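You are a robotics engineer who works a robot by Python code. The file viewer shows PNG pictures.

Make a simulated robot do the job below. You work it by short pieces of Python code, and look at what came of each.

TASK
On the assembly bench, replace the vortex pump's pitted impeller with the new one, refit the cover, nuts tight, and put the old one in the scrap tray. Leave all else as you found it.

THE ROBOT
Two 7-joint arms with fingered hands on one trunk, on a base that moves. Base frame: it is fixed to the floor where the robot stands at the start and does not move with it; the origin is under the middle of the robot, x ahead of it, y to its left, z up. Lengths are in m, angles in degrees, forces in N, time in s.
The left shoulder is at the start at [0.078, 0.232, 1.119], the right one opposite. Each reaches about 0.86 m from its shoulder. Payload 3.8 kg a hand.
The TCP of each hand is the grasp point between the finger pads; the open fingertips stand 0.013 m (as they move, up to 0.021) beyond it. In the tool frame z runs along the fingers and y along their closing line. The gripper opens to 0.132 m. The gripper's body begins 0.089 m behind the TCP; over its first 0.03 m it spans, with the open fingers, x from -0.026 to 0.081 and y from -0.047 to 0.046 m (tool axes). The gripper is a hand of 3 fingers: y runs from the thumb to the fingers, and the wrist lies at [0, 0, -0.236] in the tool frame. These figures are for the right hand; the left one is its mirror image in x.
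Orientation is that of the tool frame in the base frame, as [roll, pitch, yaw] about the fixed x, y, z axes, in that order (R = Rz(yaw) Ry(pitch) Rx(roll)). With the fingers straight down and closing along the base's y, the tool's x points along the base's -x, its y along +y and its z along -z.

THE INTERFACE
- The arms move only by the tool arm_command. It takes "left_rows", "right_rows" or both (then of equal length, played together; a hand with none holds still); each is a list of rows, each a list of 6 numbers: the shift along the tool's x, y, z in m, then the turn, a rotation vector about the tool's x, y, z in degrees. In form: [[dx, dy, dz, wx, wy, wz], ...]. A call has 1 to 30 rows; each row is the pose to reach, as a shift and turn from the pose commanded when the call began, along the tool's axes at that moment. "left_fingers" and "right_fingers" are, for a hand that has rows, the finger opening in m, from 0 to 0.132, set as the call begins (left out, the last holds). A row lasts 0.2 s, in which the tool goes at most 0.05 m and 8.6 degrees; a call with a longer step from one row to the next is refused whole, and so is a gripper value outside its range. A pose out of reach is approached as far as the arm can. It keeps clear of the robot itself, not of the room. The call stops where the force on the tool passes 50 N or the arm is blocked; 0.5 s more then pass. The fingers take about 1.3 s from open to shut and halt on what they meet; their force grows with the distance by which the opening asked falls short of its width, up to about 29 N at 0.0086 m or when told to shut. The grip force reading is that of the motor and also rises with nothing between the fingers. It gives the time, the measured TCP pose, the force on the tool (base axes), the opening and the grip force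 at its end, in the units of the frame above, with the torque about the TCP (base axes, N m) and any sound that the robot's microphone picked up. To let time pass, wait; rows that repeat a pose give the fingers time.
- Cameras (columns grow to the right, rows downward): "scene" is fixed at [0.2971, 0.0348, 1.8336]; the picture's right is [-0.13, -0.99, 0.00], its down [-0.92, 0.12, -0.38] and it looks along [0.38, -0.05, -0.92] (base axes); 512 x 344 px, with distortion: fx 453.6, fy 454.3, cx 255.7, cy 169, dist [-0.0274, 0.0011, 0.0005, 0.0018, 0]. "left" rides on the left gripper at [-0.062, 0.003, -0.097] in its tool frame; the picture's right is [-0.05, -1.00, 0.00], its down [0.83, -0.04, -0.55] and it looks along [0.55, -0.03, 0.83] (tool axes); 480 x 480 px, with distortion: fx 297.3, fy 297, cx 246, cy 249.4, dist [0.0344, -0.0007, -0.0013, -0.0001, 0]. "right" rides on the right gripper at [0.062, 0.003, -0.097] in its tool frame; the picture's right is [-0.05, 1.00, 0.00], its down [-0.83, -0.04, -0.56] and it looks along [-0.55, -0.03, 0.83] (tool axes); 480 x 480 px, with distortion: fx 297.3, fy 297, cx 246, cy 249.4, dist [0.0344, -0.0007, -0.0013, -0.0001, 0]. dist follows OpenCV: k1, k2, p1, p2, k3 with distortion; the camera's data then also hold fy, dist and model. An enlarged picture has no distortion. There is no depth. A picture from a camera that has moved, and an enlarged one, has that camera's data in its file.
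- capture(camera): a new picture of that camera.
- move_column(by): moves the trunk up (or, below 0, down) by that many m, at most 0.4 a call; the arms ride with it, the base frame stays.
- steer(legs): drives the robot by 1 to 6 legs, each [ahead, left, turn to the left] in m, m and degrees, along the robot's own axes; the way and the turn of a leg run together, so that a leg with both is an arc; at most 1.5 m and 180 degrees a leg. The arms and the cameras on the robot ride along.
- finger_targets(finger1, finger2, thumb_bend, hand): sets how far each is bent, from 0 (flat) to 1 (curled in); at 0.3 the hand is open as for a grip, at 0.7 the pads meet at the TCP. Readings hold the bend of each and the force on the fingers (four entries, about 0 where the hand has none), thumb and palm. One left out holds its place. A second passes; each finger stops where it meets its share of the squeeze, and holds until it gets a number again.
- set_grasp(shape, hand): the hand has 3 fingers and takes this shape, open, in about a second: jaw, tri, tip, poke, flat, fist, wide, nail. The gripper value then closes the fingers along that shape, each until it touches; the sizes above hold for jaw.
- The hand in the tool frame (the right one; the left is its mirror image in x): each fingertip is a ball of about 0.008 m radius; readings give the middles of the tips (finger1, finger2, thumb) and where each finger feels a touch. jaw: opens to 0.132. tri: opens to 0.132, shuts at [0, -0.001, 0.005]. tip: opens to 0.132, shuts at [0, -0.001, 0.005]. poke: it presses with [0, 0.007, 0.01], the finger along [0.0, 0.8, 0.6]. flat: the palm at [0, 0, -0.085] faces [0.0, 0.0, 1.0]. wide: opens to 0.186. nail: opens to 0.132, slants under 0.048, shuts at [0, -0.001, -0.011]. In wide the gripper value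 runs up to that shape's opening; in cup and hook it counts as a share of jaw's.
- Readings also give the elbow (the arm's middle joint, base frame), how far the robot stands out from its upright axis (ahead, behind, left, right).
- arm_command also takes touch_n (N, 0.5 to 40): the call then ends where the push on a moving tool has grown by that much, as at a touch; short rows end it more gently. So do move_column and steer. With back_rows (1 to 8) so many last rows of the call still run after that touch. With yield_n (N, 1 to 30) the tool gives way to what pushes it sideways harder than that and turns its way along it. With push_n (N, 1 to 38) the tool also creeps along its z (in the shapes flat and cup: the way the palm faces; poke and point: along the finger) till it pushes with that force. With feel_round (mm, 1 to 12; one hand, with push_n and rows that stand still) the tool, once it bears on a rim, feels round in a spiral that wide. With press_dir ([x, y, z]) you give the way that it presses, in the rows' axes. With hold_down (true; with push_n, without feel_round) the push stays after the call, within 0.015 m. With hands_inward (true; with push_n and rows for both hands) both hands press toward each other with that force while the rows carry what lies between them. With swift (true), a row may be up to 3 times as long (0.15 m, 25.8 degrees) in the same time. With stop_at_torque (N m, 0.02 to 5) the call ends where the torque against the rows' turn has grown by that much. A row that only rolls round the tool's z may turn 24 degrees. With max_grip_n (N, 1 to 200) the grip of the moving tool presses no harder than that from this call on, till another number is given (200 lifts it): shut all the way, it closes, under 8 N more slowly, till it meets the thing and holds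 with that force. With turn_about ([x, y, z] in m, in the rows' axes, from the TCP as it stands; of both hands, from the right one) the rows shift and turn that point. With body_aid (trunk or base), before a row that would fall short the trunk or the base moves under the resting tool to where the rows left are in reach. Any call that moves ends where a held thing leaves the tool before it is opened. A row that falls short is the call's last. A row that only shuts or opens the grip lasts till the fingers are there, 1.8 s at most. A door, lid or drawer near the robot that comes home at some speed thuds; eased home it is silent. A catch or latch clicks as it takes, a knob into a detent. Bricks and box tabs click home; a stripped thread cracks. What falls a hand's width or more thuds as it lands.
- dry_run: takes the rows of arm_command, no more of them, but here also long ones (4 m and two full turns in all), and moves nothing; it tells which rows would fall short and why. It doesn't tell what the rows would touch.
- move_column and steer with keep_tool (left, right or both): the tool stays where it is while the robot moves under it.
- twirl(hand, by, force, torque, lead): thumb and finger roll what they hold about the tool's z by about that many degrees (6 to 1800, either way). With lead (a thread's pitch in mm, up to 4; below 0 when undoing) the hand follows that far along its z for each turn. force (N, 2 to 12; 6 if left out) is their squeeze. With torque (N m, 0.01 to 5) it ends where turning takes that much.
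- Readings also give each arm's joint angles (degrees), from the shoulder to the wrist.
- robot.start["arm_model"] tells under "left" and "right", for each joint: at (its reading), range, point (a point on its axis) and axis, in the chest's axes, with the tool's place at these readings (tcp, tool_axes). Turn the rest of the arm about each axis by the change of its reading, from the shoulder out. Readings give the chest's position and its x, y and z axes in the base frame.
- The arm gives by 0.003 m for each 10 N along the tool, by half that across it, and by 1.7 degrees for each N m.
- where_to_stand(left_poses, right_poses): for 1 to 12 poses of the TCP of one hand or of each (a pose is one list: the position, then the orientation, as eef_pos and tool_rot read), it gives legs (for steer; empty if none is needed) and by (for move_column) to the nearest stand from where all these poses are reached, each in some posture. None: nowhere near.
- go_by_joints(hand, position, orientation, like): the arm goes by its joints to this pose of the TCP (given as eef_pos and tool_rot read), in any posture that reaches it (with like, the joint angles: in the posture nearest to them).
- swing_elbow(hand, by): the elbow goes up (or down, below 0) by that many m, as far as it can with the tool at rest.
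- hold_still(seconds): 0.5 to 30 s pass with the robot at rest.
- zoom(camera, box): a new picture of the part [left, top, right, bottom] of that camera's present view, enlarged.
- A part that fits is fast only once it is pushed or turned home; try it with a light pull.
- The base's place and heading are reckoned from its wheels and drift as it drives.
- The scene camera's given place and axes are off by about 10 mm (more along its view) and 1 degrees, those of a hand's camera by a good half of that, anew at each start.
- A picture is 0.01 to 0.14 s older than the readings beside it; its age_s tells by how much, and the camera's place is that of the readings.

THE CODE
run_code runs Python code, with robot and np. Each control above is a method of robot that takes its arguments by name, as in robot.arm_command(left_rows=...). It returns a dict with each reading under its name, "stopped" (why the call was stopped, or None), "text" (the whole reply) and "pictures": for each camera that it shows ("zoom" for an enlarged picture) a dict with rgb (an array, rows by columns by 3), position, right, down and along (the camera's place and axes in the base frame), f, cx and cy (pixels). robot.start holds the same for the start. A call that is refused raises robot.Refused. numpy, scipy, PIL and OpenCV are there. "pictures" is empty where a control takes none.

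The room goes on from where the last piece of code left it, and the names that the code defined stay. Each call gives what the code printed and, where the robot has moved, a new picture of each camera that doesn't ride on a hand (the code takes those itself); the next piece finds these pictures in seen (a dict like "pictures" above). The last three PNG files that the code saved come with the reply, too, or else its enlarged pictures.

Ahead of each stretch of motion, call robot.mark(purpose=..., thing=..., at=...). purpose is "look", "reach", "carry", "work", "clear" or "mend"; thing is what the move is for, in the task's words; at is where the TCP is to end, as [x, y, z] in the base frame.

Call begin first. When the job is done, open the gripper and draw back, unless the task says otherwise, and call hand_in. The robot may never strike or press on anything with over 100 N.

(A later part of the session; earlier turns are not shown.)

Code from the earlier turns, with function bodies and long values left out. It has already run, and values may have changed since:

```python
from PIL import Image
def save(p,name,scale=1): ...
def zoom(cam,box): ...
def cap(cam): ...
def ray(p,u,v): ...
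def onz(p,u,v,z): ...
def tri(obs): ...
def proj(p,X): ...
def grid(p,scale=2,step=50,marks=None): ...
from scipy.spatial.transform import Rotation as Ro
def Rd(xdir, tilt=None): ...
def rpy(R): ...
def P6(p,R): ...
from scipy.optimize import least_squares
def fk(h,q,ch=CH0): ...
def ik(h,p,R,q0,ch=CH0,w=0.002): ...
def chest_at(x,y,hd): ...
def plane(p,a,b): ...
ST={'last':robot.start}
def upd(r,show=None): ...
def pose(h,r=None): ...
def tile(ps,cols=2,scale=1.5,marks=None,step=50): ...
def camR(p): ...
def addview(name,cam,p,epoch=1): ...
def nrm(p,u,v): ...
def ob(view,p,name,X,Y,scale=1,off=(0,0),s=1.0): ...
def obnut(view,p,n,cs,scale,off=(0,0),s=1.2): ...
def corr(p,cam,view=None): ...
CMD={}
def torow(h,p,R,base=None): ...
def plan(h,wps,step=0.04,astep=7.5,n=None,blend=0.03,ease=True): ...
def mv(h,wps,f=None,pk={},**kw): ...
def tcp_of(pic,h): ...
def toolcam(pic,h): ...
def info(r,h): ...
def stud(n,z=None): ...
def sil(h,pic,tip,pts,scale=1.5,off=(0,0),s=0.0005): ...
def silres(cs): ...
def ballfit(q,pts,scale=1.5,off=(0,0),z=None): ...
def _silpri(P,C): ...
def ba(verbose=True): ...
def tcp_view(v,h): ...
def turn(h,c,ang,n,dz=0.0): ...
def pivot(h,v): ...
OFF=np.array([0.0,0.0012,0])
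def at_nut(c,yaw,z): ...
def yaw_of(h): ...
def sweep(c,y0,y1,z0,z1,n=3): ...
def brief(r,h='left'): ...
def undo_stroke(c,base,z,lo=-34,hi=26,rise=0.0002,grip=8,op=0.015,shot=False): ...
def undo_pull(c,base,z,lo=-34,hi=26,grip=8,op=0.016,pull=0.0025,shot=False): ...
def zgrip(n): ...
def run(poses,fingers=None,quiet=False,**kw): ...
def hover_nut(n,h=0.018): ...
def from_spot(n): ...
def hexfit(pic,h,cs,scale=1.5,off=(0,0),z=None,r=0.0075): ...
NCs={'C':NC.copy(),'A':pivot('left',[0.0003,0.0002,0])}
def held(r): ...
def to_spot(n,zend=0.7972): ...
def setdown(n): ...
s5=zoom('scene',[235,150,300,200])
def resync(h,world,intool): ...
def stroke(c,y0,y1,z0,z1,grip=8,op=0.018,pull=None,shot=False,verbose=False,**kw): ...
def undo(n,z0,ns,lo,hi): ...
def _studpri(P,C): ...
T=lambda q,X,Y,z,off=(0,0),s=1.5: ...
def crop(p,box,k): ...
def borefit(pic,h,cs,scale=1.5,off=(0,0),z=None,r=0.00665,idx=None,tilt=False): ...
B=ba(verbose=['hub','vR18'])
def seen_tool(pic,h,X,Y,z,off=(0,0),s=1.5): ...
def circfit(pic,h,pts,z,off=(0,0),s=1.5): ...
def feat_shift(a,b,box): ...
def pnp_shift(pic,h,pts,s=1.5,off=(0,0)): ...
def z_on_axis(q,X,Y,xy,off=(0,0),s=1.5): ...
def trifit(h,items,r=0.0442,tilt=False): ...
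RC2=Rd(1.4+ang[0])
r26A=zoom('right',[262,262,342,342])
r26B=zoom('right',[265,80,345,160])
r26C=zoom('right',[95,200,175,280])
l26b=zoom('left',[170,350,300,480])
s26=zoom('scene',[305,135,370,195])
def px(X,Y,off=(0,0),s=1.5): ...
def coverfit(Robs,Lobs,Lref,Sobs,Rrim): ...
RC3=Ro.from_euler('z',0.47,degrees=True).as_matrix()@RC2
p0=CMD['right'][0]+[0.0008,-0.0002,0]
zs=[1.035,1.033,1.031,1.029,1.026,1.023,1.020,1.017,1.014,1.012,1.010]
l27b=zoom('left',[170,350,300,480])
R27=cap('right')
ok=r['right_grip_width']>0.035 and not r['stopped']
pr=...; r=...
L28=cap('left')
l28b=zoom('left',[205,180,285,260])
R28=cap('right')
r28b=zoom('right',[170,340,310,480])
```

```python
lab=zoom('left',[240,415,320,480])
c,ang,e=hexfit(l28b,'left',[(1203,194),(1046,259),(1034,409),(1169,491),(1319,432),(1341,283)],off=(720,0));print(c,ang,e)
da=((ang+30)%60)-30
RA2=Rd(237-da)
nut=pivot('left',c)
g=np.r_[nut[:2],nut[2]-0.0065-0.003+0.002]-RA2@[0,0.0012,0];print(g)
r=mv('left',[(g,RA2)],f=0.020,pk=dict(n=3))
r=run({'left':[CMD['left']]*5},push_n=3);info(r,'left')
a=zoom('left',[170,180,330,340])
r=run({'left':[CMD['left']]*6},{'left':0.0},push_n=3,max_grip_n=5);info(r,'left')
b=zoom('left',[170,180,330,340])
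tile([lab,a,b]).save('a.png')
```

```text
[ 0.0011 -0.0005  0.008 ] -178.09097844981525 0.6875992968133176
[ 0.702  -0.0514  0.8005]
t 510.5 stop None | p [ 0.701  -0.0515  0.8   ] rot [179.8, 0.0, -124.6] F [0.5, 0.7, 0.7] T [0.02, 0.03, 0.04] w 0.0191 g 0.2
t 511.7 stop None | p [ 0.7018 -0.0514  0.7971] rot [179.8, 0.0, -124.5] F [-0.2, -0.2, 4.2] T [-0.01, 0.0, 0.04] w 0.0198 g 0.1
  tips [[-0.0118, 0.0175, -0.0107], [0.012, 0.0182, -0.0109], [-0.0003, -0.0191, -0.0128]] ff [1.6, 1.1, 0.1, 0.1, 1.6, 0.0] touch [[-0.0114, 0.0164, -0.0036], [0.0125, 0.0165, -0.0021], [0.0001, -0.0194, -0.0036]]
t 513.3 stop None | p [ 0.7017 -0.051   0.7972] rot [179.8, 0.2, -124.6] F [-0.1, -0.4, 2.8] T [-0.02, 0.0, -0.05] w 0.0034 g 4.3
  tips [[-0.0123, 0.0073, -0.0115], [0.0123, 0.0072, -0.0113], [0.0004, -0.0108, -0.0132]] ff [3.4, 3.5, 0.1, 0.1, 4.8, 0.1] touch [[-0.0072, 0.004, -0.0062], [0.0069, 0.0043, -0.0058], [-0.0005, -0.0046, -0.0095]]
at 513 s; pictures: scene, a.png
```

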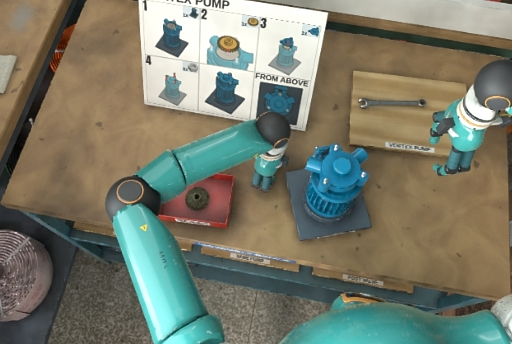

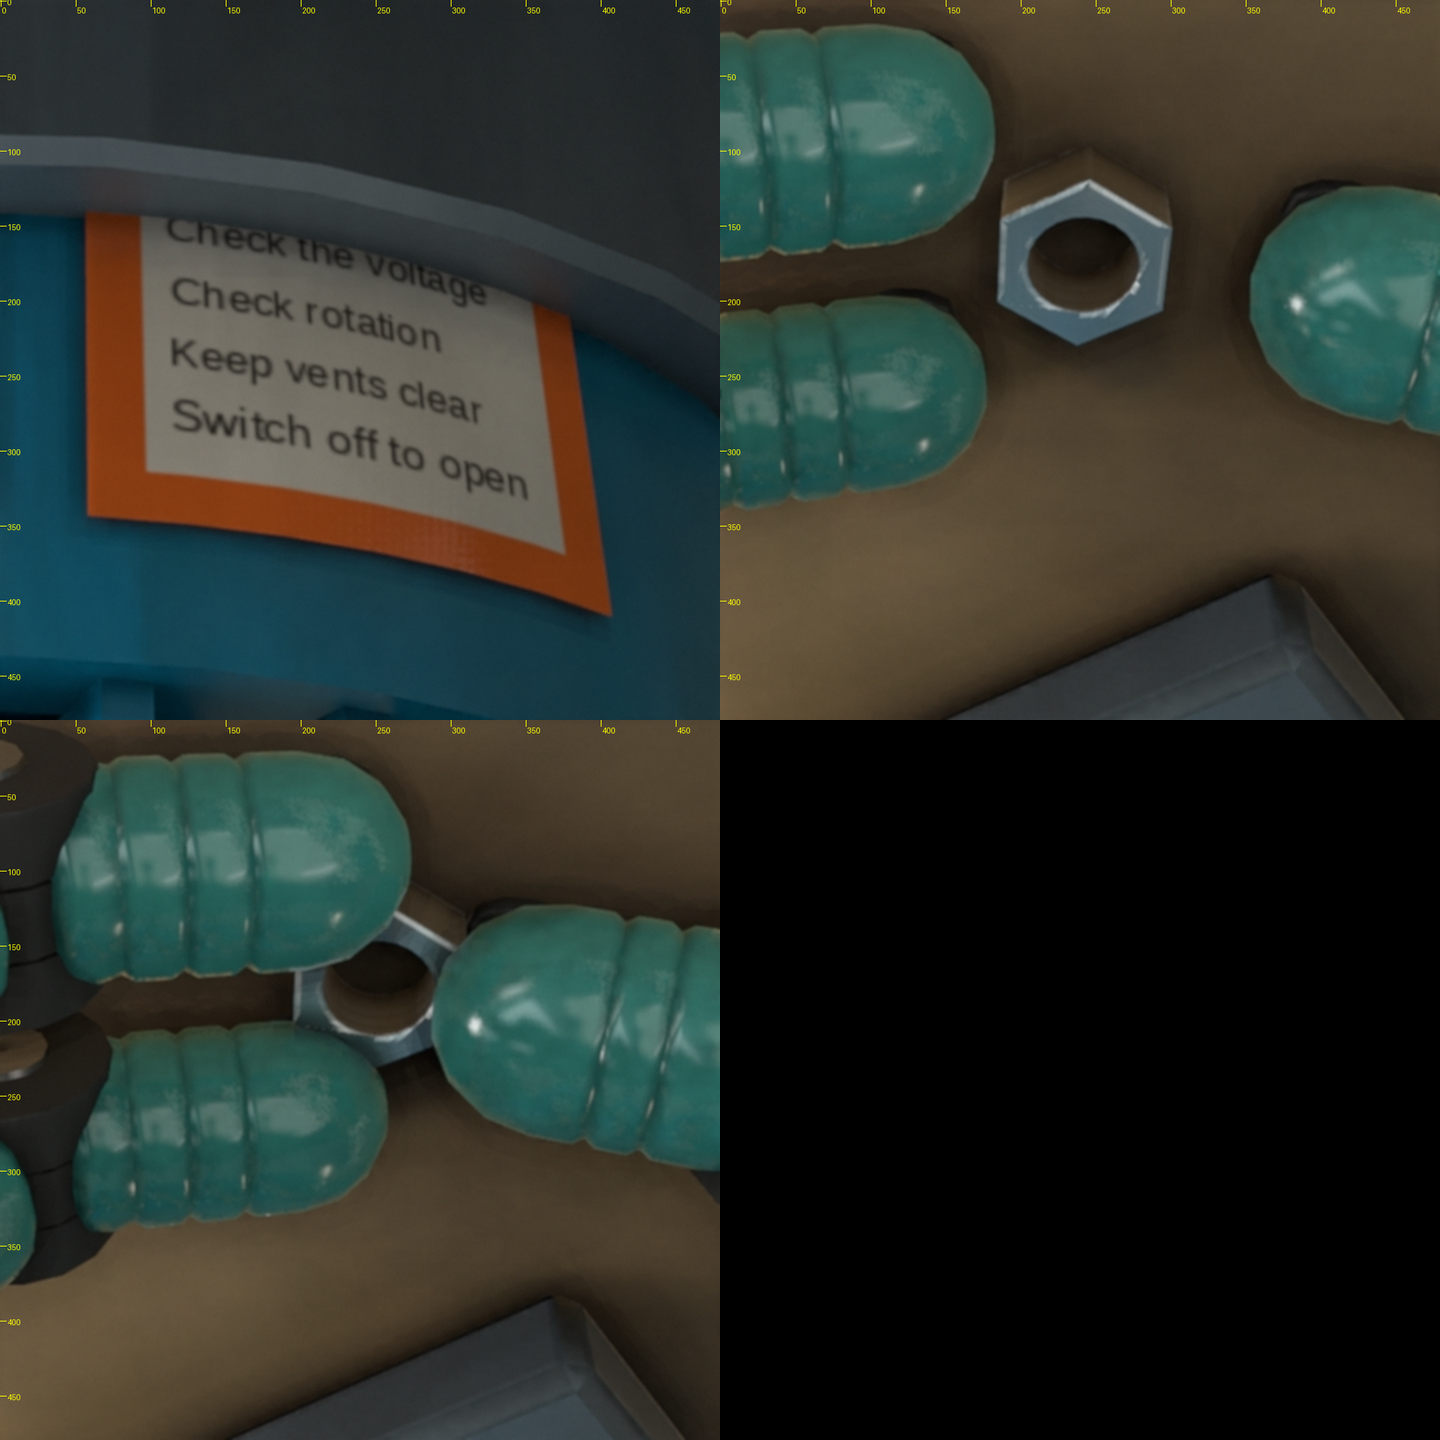

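```python
robot.mark(purpose='carry',thing='nut',at=[*stud('A')[:2],1.003])
z0=zoom('left',[205,195,285,275]);p=CMD['left'][0]
r=run({'left':[(p+[0,0,d],RA2) for d in(0.003,0.009,0.016)]});info(r,'left')
z1=zoom('left',[205,195,285,275])
r=upd(robot.hold_still(seconds=1.0),'left');info(r,'left')
z2=zoom('left',[205,195,285,275])
print(feat_shift(z0,z1,(200,190,400,360)),feat_shift(z1,z2,(200,190,400,360)))
tile([z0,z1,z2]).save('a.png')
```

```text
t 514.3 stop None | p [ 0.7009 -0.0499  0.8122] rot [179.8, 0.1, -124.5] F [0.4, 0.4, 0.4] T [-0.04, -0.03, 0.0] w 0.0027 g 5.0
  tips [[-0.0123, 0.0073, -0.0115], [0.0123, 0.0072, -0.0113], [0.0004, -0.0108, -0.0132]] ff [2.9, 2.9, 0.1, 0.1, 3.8, 0.0] touch [[-0.006, 0.0049, -0.0059], [0.0064, 0.0037, -0.0064], [0.0002, -0.0047, -0.0082]]
t 515.3 stop None | p [ 0.7012 -0.0502  0.8122] rot [179.9, 0.1, -124.6] F [0.5, -0.4, 0.5] T [0.0, -0.01, 0.0] w 0.0027 g 4.7
  tips [[-0.0123, 0.0073, -0.0115], [0.0123, 0.0072, -0.0113], [0.0004, -0.0108, -0.0132]] ff [3.0, 2.9, 0.0, 0.0, 3.8, 0.0] touch [[-0.0061, 0.0038, -0.0059], [0.0056, 0.0039, -0.0057], [0.0003, -0.004, -0.0084]]
[-10.35  -6.65   0.6 ] [-0.05  0.05  1.  ]
at 515 s; pictures: scene, a.png
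```

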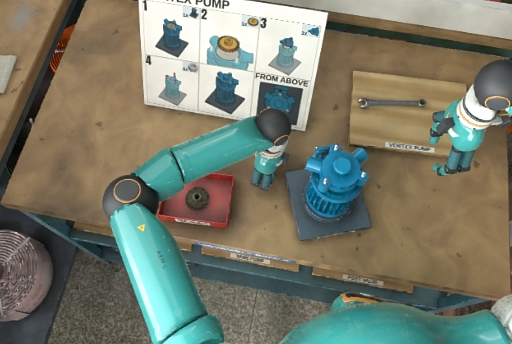

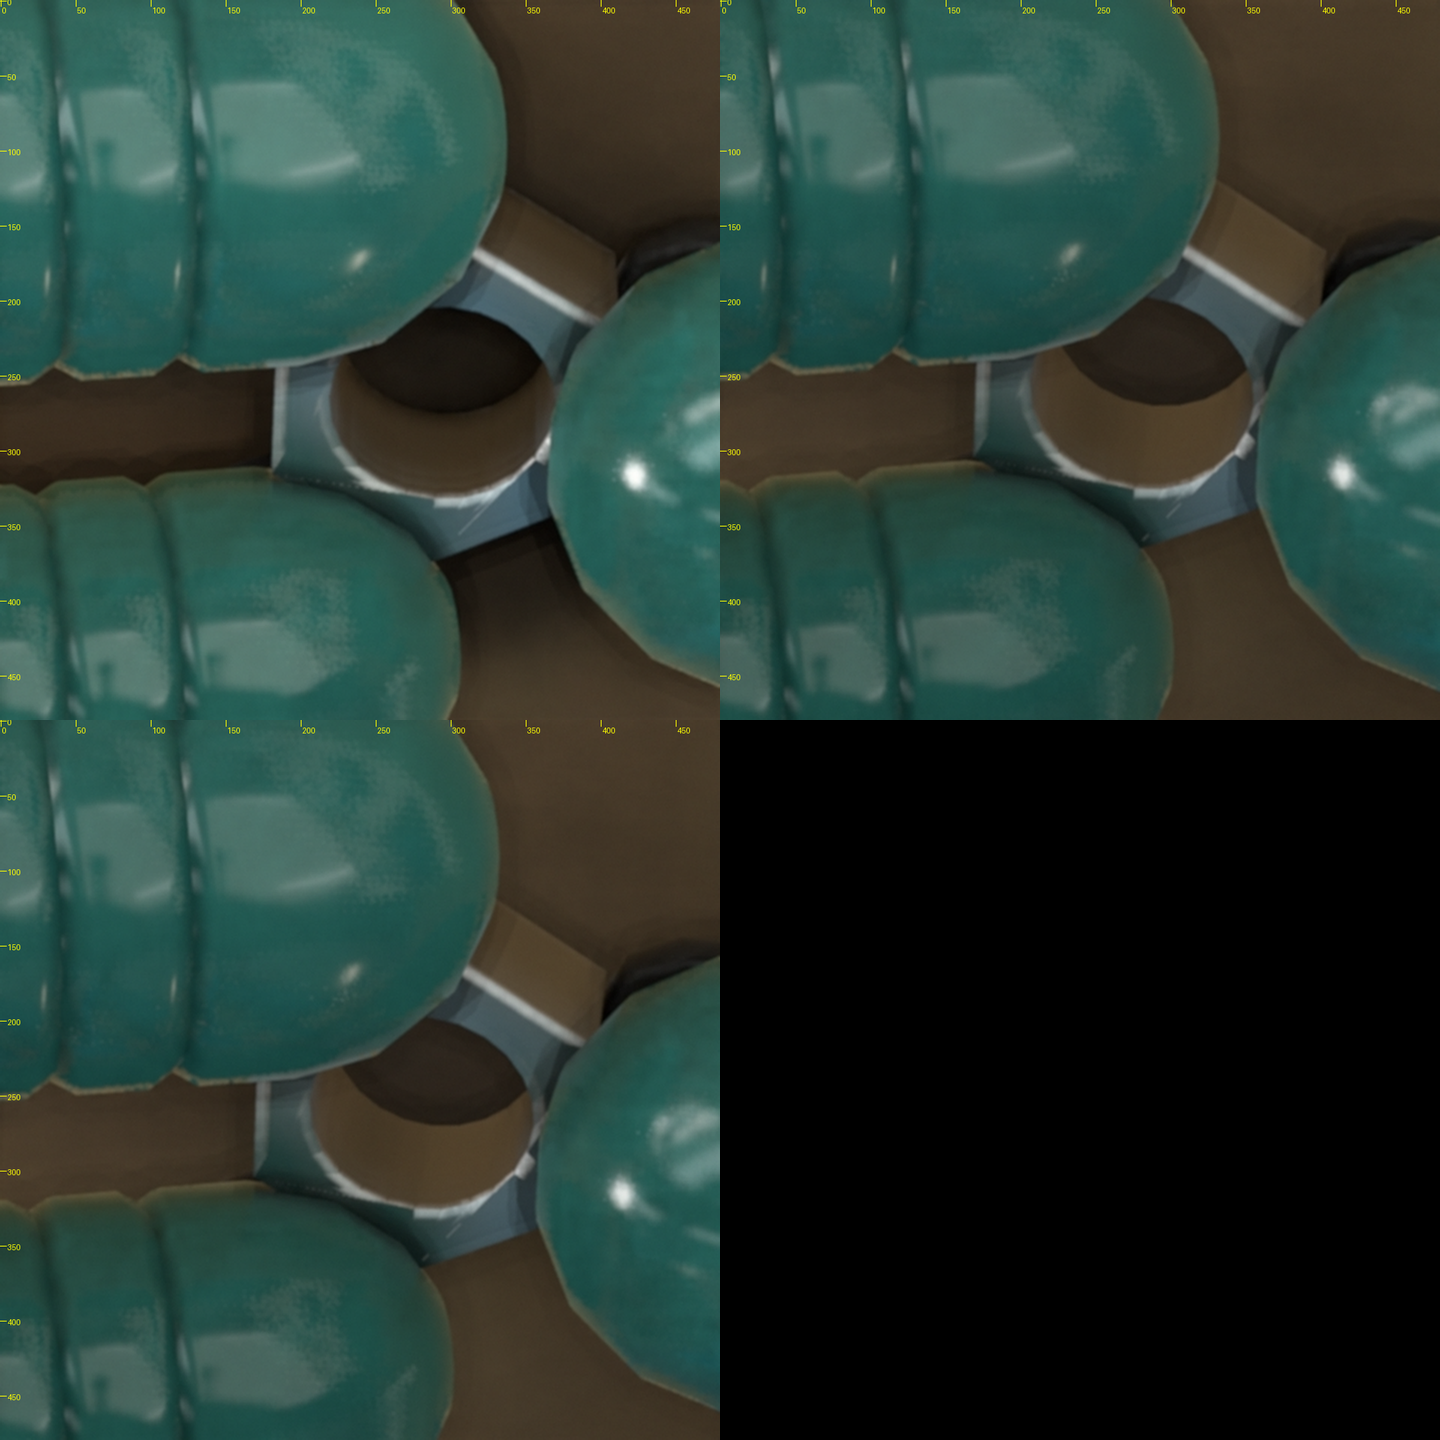

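```python
def circ_r(pic,h,pts,z,r,off=(0,0),s=1.5):
    P=np.array([seen_tool(pic,h,X,Y,z,off,s)[:2] for X,Y in pts])
    c0=seen_tool(pic,h,np.mean([p[0] for p in pts]),np.mean([p[1] for p in pts])-(0 if len(pts)>5 else 70),z,off,s)[:2]
    s_=least_squares(lambda c:np.linalg.norm(P-c,axis=1)-r,c0,x_scale=1e-3);return s_.x,np.abs(s_.fun).max()
t0=[(331,410),(350,460),(400,487),(450,494),(500,482),(540,445),(552,400),(530,345),(490,318),(440,307)];b0=[(350,352),(385,397),(447,413),(505,400),(542,362)]
t2=[(311,1120),(328,1170),(375,1200),(430,1208),(480,1197),(520,1165),(535,1120),(515,1062),(475,1030),(430,1018)];b2=[(342,1064),(380,1108),(442,1125),(495,1114),(527,1090)]
ct,r_,e=circfit(z0,'left',t0,-0.0095);print('bench top',ct,r_,e,'bottom',circ_r(z0,'left',b0,-0.003,r_))
ct2,r2_,e=circfit(z2,'left',t2,-0.0092,off=(0,720));cb2=circ_r(z2,'left',b2,-0.0027,r_,off=(0,720));print('held top',ct2,r2_,e,'bottom',cb2)
```

```text
bench top [0.0002 0.0009] 0.004325069830791063 0.00010588286397856649 bottom (array([0.0004, 0.0005]), np.float64(5.145147231430235e-05))
held top [0.0001 0.0017] 0.0043958084661963204 8.548970520227094e-05 bottom (array([0.0003, 0.0007]), np.float64(4.5304622127499174e-05))
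at 515 s; pictures: none, as the robot has not moved
```

```python
def nut_pose(xy,zb,yaw,cb,axis):
    """hand pose that puts the held nut's bottom centre cb (tool) at xy,zb with its axis upright"""
    a=np.array(axis,float);a/=np.linalg.norm(a);v=np.cross(a,[0,0,1]);Q=Ro.from_rotvec(v/max(np.linalg.norm(v),1e-9)*np.arccos(a[2])).as_matrix()
    R=Rd(yaw)@Q;return np.r_[xy[:2],zb]-R@np.array(cb),R
CB=[0.0002,0.0009,-0.0028];AX=[0,-0.08,1]
hp,hR=nut_pose(stud('A'),1.0125,164,CB,AX)
p=CMD['left'][0]
wp=[(np.array([0.712,-0.036,0.88]),None),(np.array([0.705,-0.035,1.0]),Rd(205)),(np.array([0.66,-0.075,1.035]),Rd(185)),(np.r_[hp[:2],1.032],hR),(hp,hR)]
r=mv('left',wp,pk=dict(step=0.026,astep=6,blend=0.02));info(r,'left')
L29=cap('left');l29a=zoom('left',[205,175,295,265]);l29b=zoom('left',[150,100,350,300]);r29=zoom('right',[235,400,315,480])
tile([l29a,l29b,r29,zoom('scene',[305,150,350,195])]).save('a.png')
```

```text
t 519.1 stop None | p [ 0.5928 -0.1402  1.009 ] rot [175.3, 0.0, 164.3] F [-0.1, -0.3, 0.5] T [-0.02, -0.02, 0.01] w 0.0018 g 5.0
  tips [[-0.0123, 0.0073, -0.0115], [0.0123, 0.0072, -0.0113], [0.0002, -0.0116, -0.0121]] ff [3.5, 3.6, 0.0, 0.0, 4.1, 0.0] touch [[-0.0071, 0.003, -0.0053], [0.0074, 0.0028, -0.005], [-0.0005, -0.0052, -0.0054]]
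at 519 s; pictures: scene, a.png
```

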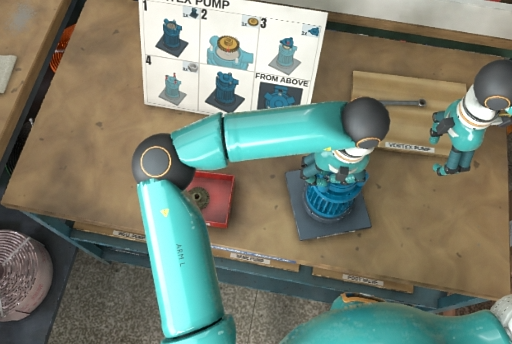

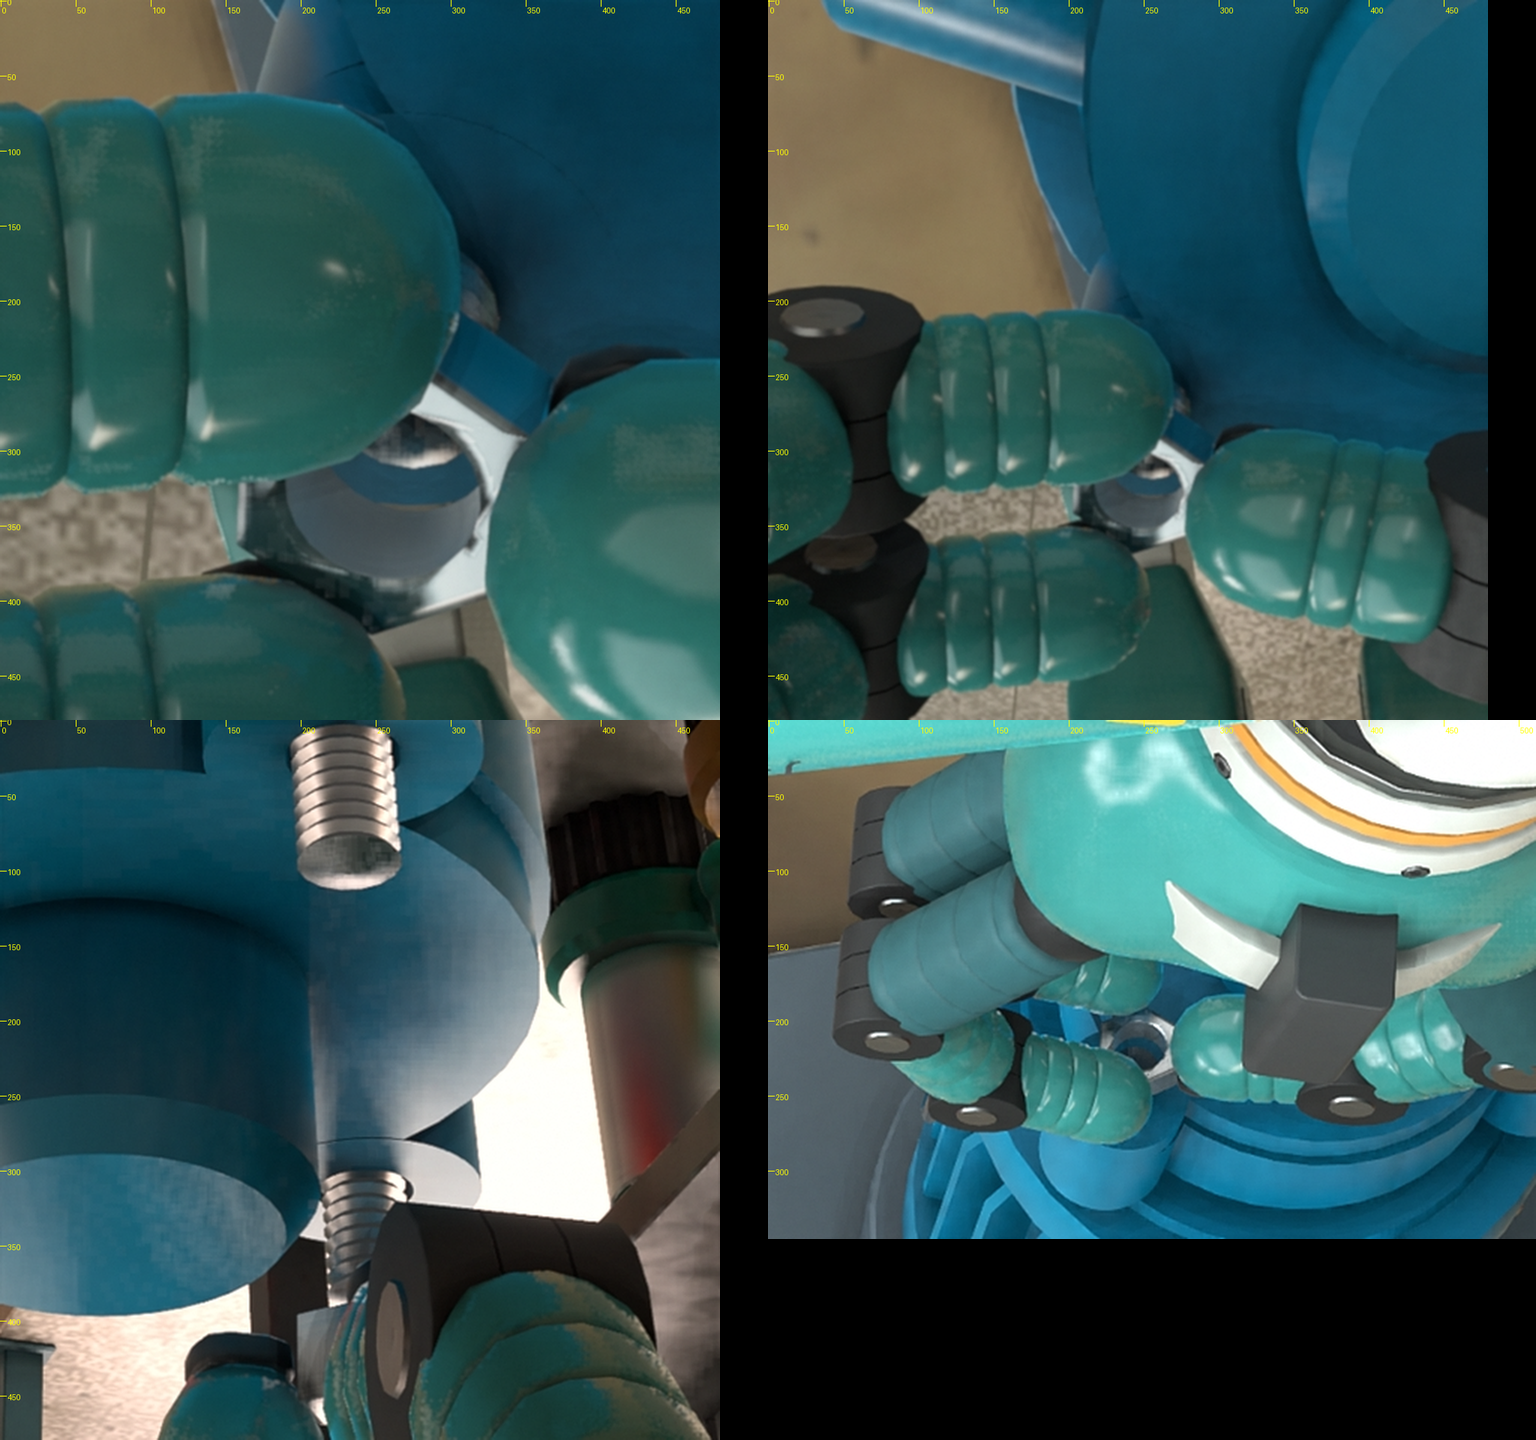

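```python
l29c=zoom('left',[225,212,275,262]);save(l29c,'a.png',2)
top=[(287,505),(300,545),(340,567),(385,573),(430,566),(470,538),(485,495),(468,445),(420,416)];bot=[(320,468),(360,497),(410,506),(455,501),(480,488)];rim=[(362,452),(385,464),(412,468),(440,465),(459,455)]
pm,Rm=pose('left');pp,Rp=tcp_of(L29,'left');print(pm,pp,CMD['left'][0],rpy(Rp),rpy(CMD['left'][1]))
for zt_ in(-0.0092,-0.0085,-0.0078):
    ct,r_,e=circfit(l29a,'left',top,zt_);cb,e2=circ_r(l29a,'left',bot,zt_+0.0065,0.0043);print(zt_,ct,r_,e,cb,e2)
for zs_ in(0.0005,0.0012,0.002): print(zs_,circ_r(l29a,'left',rim,zs_,0.00395))
print('stud rim predicted in tool',Rp.T@(np.r_[stud('A')[:2],1.0078]-(pm+pp+CMD['left'][0])/3))
```

```text
[ 0.5928 -0.1402  1.009 ] [ 0.592  -0.1403  1.0107] [ 0.5921 -0.1405  1.0096] [175.3051  -0.0419 164.1975] [175.4261   0.     164.    ]
-0.0092 [-0.0009  0.0013] 0.004323334727574277 0.00022363283808456667 [-0.0003  0.0001] 0.0002751464943686714
-0.0085 [-0.0004  0.0013] 0.004357451711427211 0.0002253976049616446 [0.0001 0.    ] 0.0002880449968327894
-0.0078 [0.     0.0013] 0.004391568695280096 0.00022716237183876414 [ 0.0006 -0.    ] 0.0003011723911973763
0.0005 (array([-0.0004, -0.0003]), np.float64(4.9261378222204086e-05))
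0.0012 (array([ 0.    , -0.0003]), np.float64(4.867290491612948e-05))
0.002 (array([ 0.0005, -0.0004]), np.float64(4.8050810375217454e-05))
stud rim predicted in tool [0.0004 0.0003 0.002 ]
at 519 s; pictures: a.png
```

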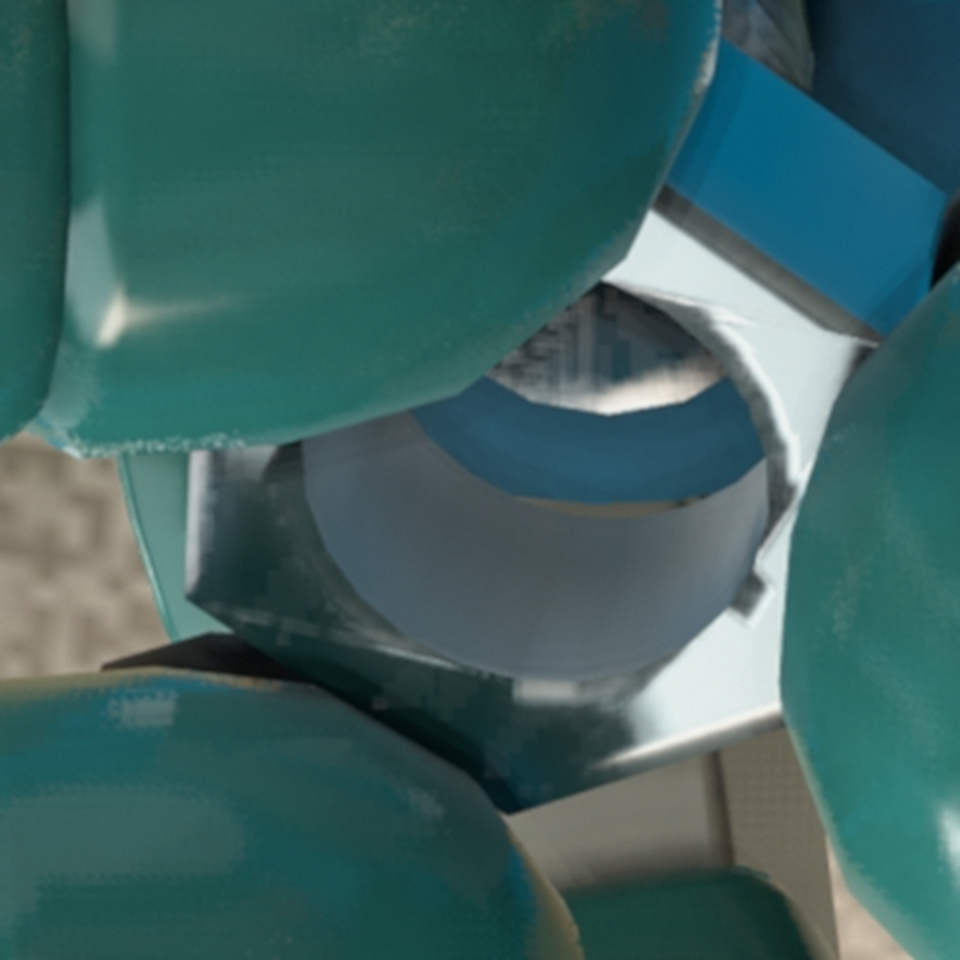

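```python
CB=[0.0002,0.0,-0.002];AX=[0.02,-0.125,1]
cw=pivot('left',CB);print(cw)
ps=[nut_pose(cw,cw[2]-d,164,CB,AX) for d in(0.0015,0.003,0.0045,0.006,0.0075,0.009)]
robot.mark(purpose='work',thing='nut',at=ps[-2][0].tolist())
base=CMD['left']
r=run({'left':ps},touch_n=1.5);info(r,'left')
if r['stopped']:
    zz=r['left_eef_pos'][2];CMD['left']=(np.r_[ps[-1][0][:2],zz],ps[-1][1])
print('sank',base[0][2]-r['left_eef_pos'][2])
l30a=zoom('left',[205,175,295,265]);r30=zoom('right',[235,400,315,480])
tile([l30a,r30]).save('a.png')
```

```text
[ 0.5918 -0.1406  1.0116]
t 520.3 stop stopped in row 4 (left hand): the force on the tool changed by as much as was asked; the commanded pose now lies on the row's line, as far along as the tool got | p [ 0.5931 -0.1402  1.0056] rot [173.1, 1.2, 164.2] F [-0.1, 0.4, -0.7] T [-0.01, 0.0, -0.01] w 0.0011 g 5.0
  tips [[-0.0123, 0.0087, -0.0117], [0.0125, 0.0086, -0.0108], [0.0002, -0.0116, -0.0121]] ff [3.7, 3.4, 0.0, 0.1, 4.0, 0.0] touch [[-0.0071, 0.0034, -0.0047], [0.0069, 0.0037, -0.0036], [-0.0014, -0.0049, -0.0053]]
sank 0.004037146520044166
at 520 s; pictures: scene, a.png
```

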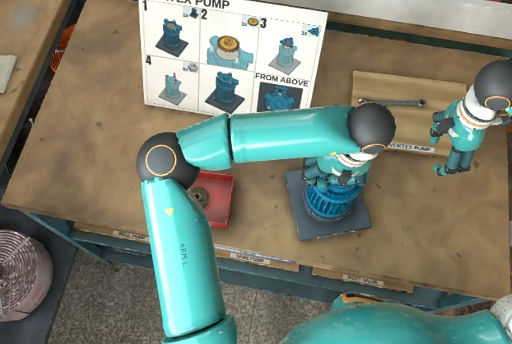

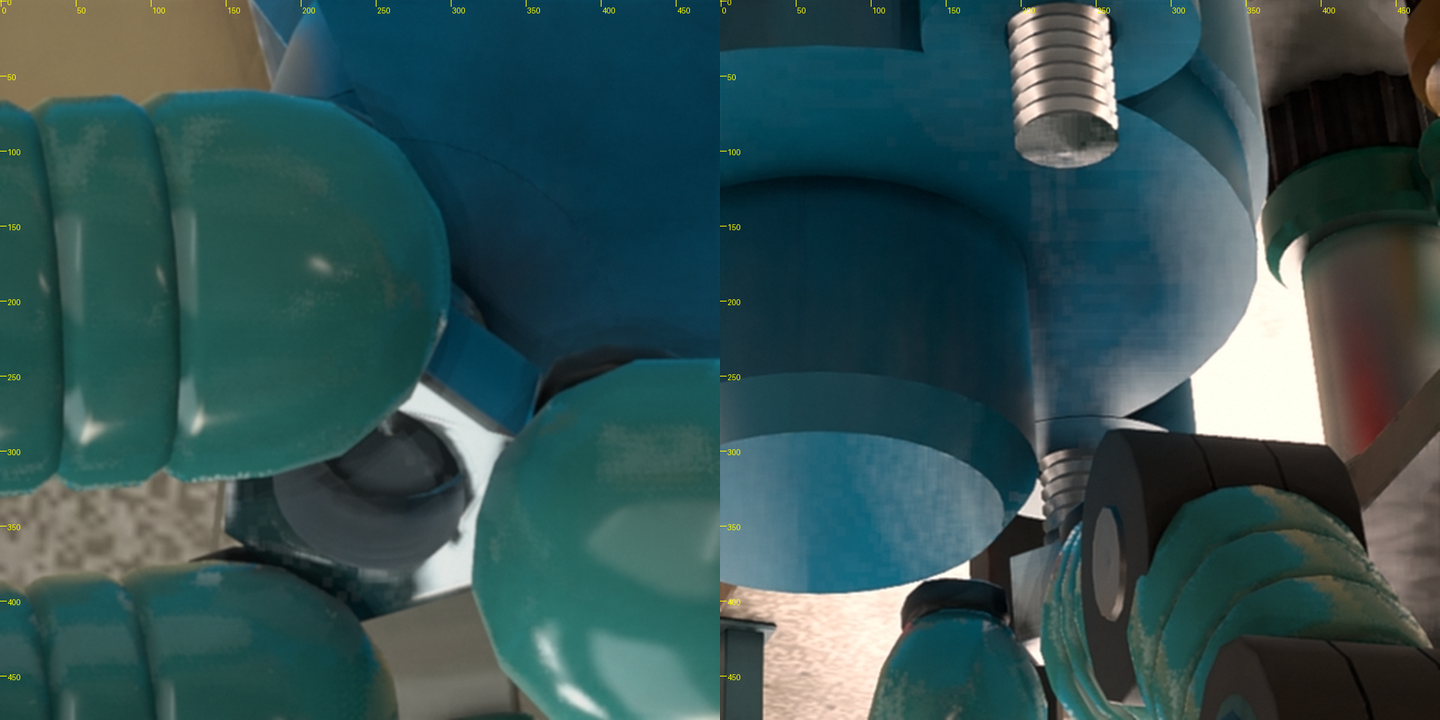

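```python
l30c=zoom('left',[225,212,275,262]);g=grid(l30c,2);
a=np.array(g).astype(float);a=np.clip((a/255)**0.6*255,0,255);Image.fromarray(a.astype(np.uint8)).save('a.png')
s30=zoom('scene',[310,158,340,188]);save(s30,'b.png',2)
```

```text
at 520 s; pictures: a.png, b.png
```

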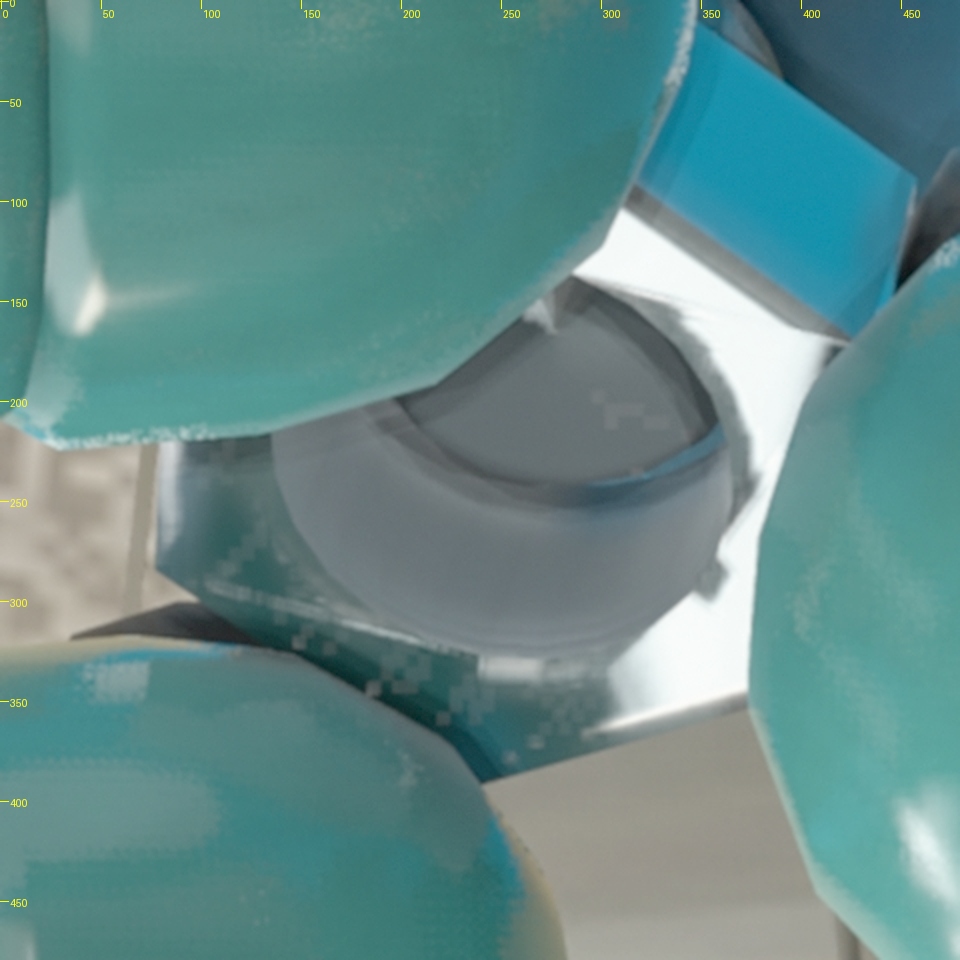

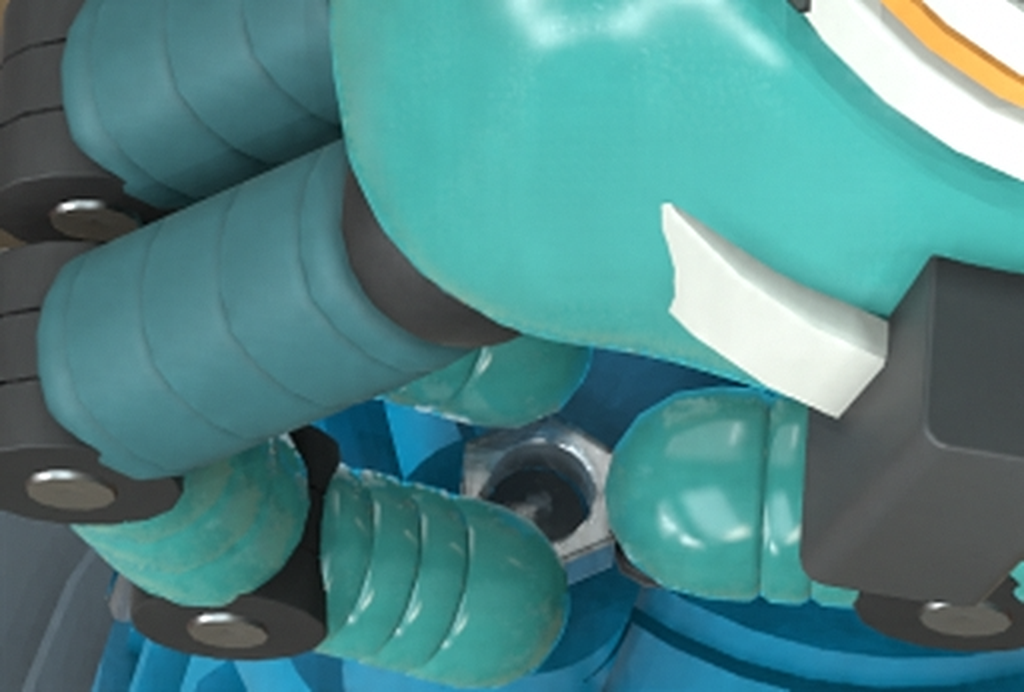

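```python
p,R=CMD['left'];sv=R@[0,0.0004,0];sv[2]=0
zb0=ST['last']['left_eef_pos'][2]
r=run({'left':[(p+sv,R)]*6},push_n=2,press_dir=(R.T@[0,0,-1]).tolist());info(r,'left')
print('sank',zb0-r['left_eef_pos'][2],r.get('left_mean force'))
l31a=zoom('left',[205,175,295,265]);l31c=zoom('left',[225,212,275,262]);r31=zoom('right',[235,400,315,480])
tile([l31a,l31c,r31]).save('a.png')
```

```text
t 521.7 stop None | p [ 0.5917 -0.1404  1.004 ] rot [173.1, 1.2, 164.2] F [0.7, -0.8, 1.9] T [0.01, -0.03, 0.02] w 0.0016 g 4.9
  tips [[-0.0121, 0.0064, -0.0105], [0.0119, 0.0074, -0.0094], [0.0002, -0.0116, -0.0121]] ff [3.9, 3.6, 0.1, 0.0, 6.7, 0.1] touch [[-0.0067, 0.002, -0.0039], [0.0067, 0.0032, -0.0027], [-0.0012, -0.0054, -0.0051]]
sank 0.0016000000000000458 [0.1, -1.59, 1.43]
at 522 s; pictures: scene, a.png
```

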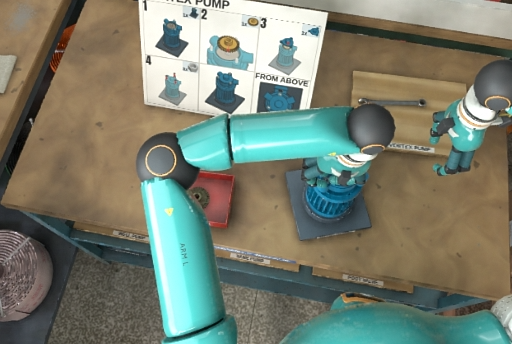

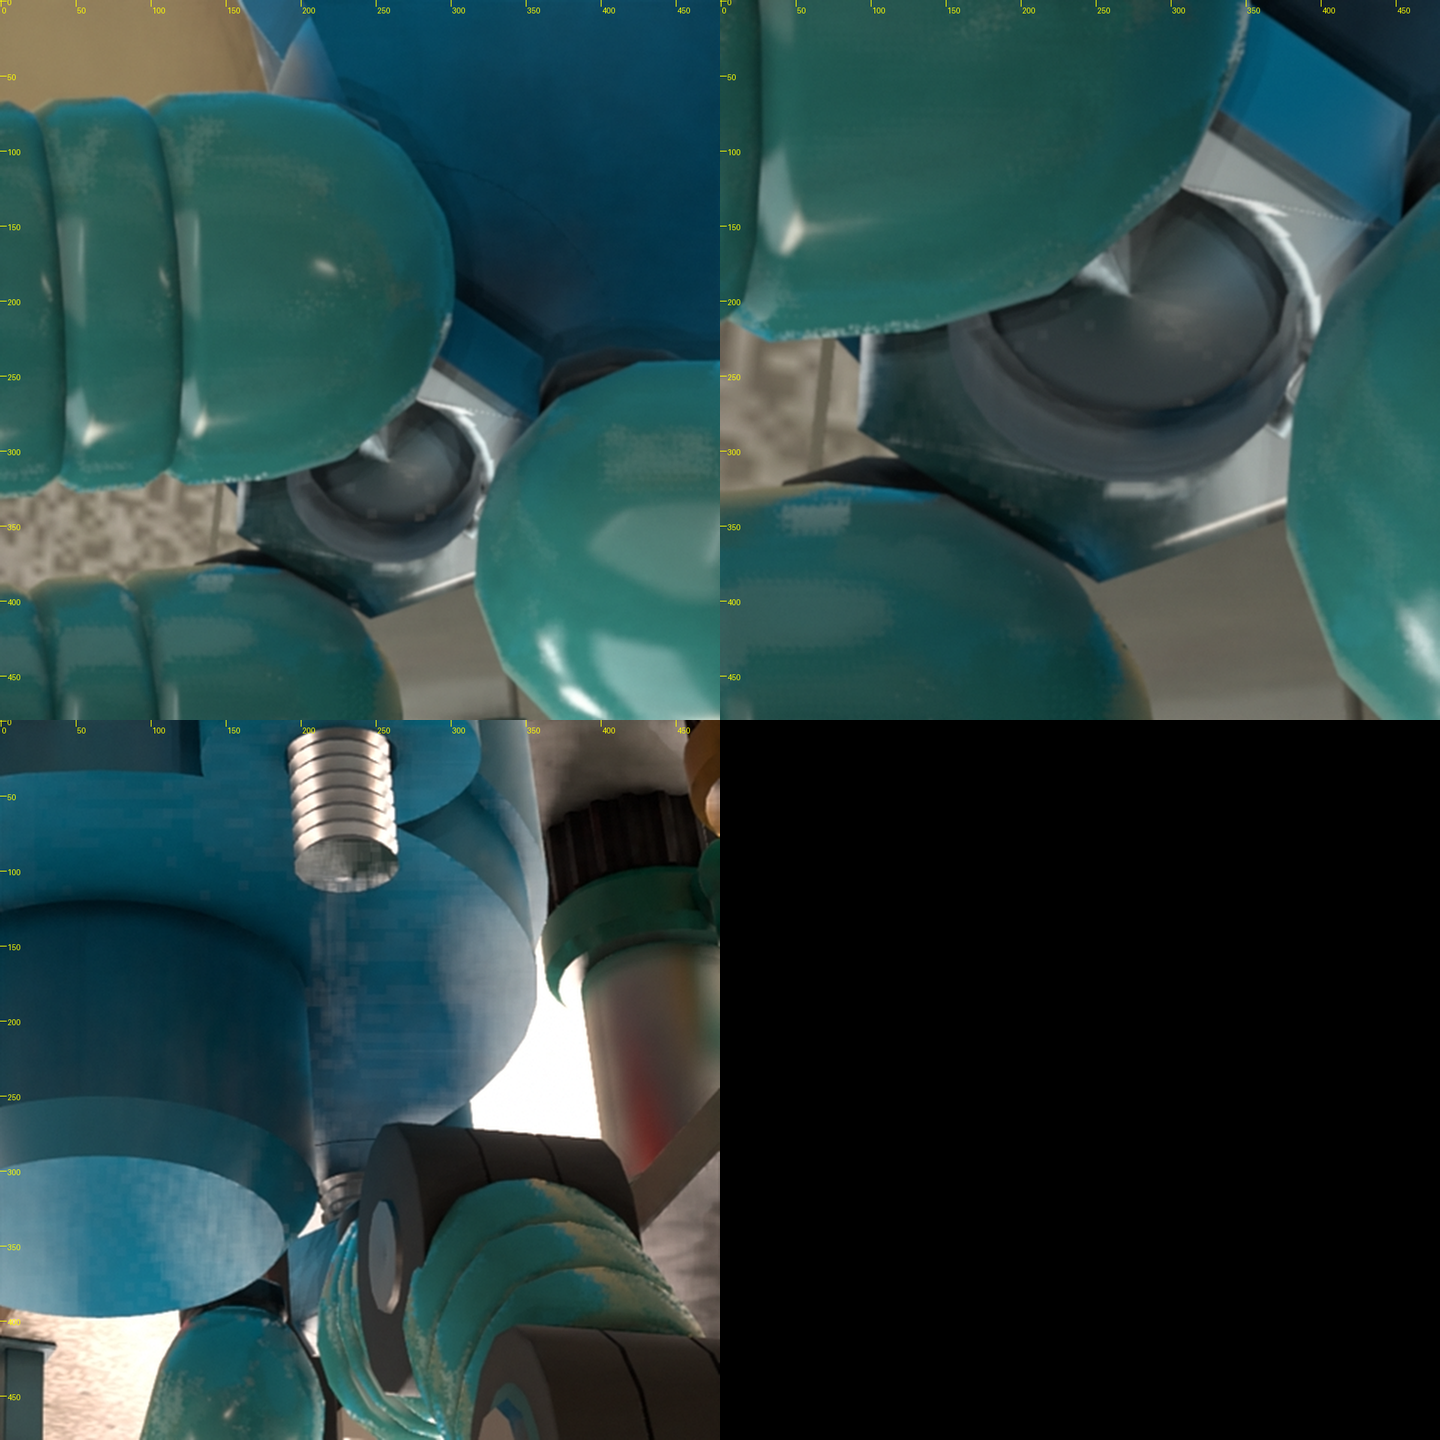

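```python
NCs['A']=stud('A')
r=run({'left':[CMD['left']]*2+plan('left',[at_nut(NCs['A'],166,0.9976)],n=3)},{'left':0.018});info(r,'left')
l32=zoom('left',[205,195,285,275]);r32=zoom('right',[235,400,315,480])
tile([l32,r32]).save('a.png')
```

```text
t 524.0 stop None | p [ 0.593  -0.1418  0.9951] rot [179.8, 0.1, 166.0] F [-1.1, 0.0, 0.8] T [0.0, 0.02, -0.02] w 0.0183 g 0.1
  tips [[-0.0123, 0.0168, -0.0106], [0.0116, 0.0174, -0.0109], [-0.0005, -0.0184, -0.0124]] ff [0.1, 0.1, 0.0, 0.0, 0.0, 0.0] touch None
at 524 s; pictures: scene, a.png
```

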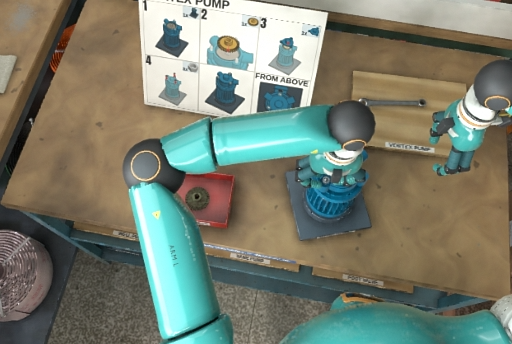

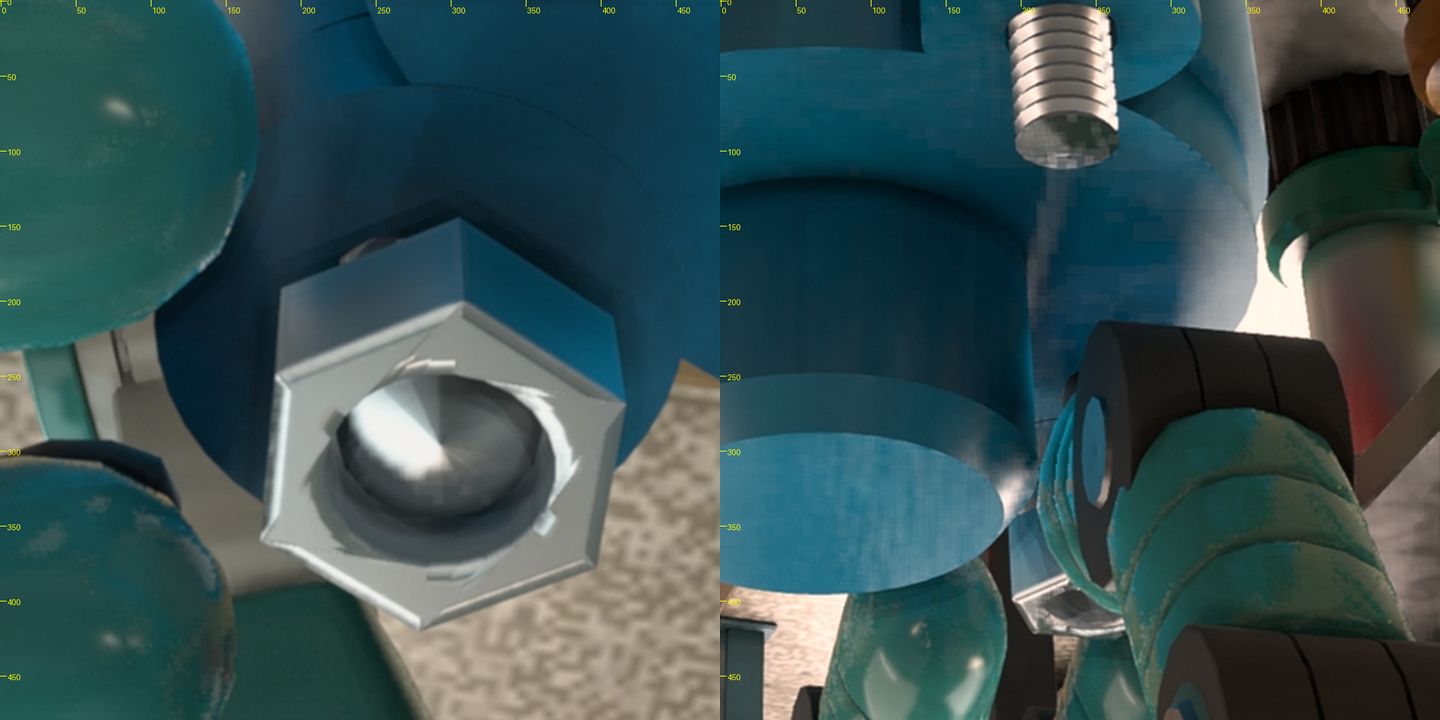

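```python
c,ang,e=hexfit(l32,'left',[(464,301),(275,376),(262,540),(421,631),(597,565),(626,405)]);print(c,ang,e)
resync('left',np.r_[stud('A')[:2],1.0109],c)
def close_turn(c,y0,y1,z0,z1,grip=8,**kw):
    ps=[at_nut(c,y0,z0)]*(1 if np.linalg.norm(at_nut(c,y0,z0)[0]-CMD['left'][0])<1e-5 else 2)+sweep(c,y0,y1,z0,z1)
    return run({'left':ps},{'left':0.0},quiet=True,swift=True,max_grip_n=grip,**kw)
PICS=[l32];zA=0.9976
r=close_turn(NCs['A'],166,97,zA+0.0004,zA-0.0004);print(brief(r))
for k in range(5):
    if r['stopped']: break
    r=stroke(NCs['A'],166,97,zA+0.0002,zA-0.0004,shot=k in(0,2,4));print(brief(r),r.get('open_ff'))
tile(PICS).save('a.png')
```

```text
[ 0.0006  0.001  -0.0138] -177.63934048269712 1.1772728258084157
resync by [ 0.0007  0.     -0.0005]
t525.5 z0.9974 F[-0.2, 2.4, 0.2] Tz0.03 w0.0035 ff[3.3, 4.3, 5.0] tipy[0.0078, 0.0072, -0.0119] tipz[-0.0109, -0.0124, -0.0128]
t529.3 z0.9950 F[0.1, 1.6, -0.5] Tz0.04 w0.0032 ff[3.4, 3.6, 5.1] tipy[0.0084, 0.0062, -0.0123] tipz[-0.011, -0.0127, -0.0126] 0.1
t533.5 z0.9972 F[-0.3, 0.3, 1.4] Tz0.04 w0.0013 ff[4.4, 4.9, 6.9] tipy[0.0073, 0.0065, -0.0113] tipz[-0.0112, -0.0111, -0.0125] 0.0
t537.5 z0.9972 F[-3.2, -1.3, 0.7] Tz-0.01 w0.0013 ff[3.5, 2.5, 6.1] tipy[0.0074, 0.005, -0.0108] tipz[-0.0114, -0.012, -0.0134] 0.1
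t542.0 z0.9985 F[-0.8, 0.0, 1.0] Tz0.0 w0.0017 ff[4.5, 5.5, 7.0] tipy[0.0062, 0.0059, -0.0118] tipz[-0.0114, -0.0105, -0.0133] 0.1
t545.8 z0.9972 F[-2.4, -1.5, 0.7] Tz0.03 w0.0012 ff[3.2, 3.2, 6.2] tipy[0.0067, 0.0058, -0.0115] tipz[-0.0121, -0.0128, -0.012] 0.1
at 546 s; pictures: scene, a.png
```

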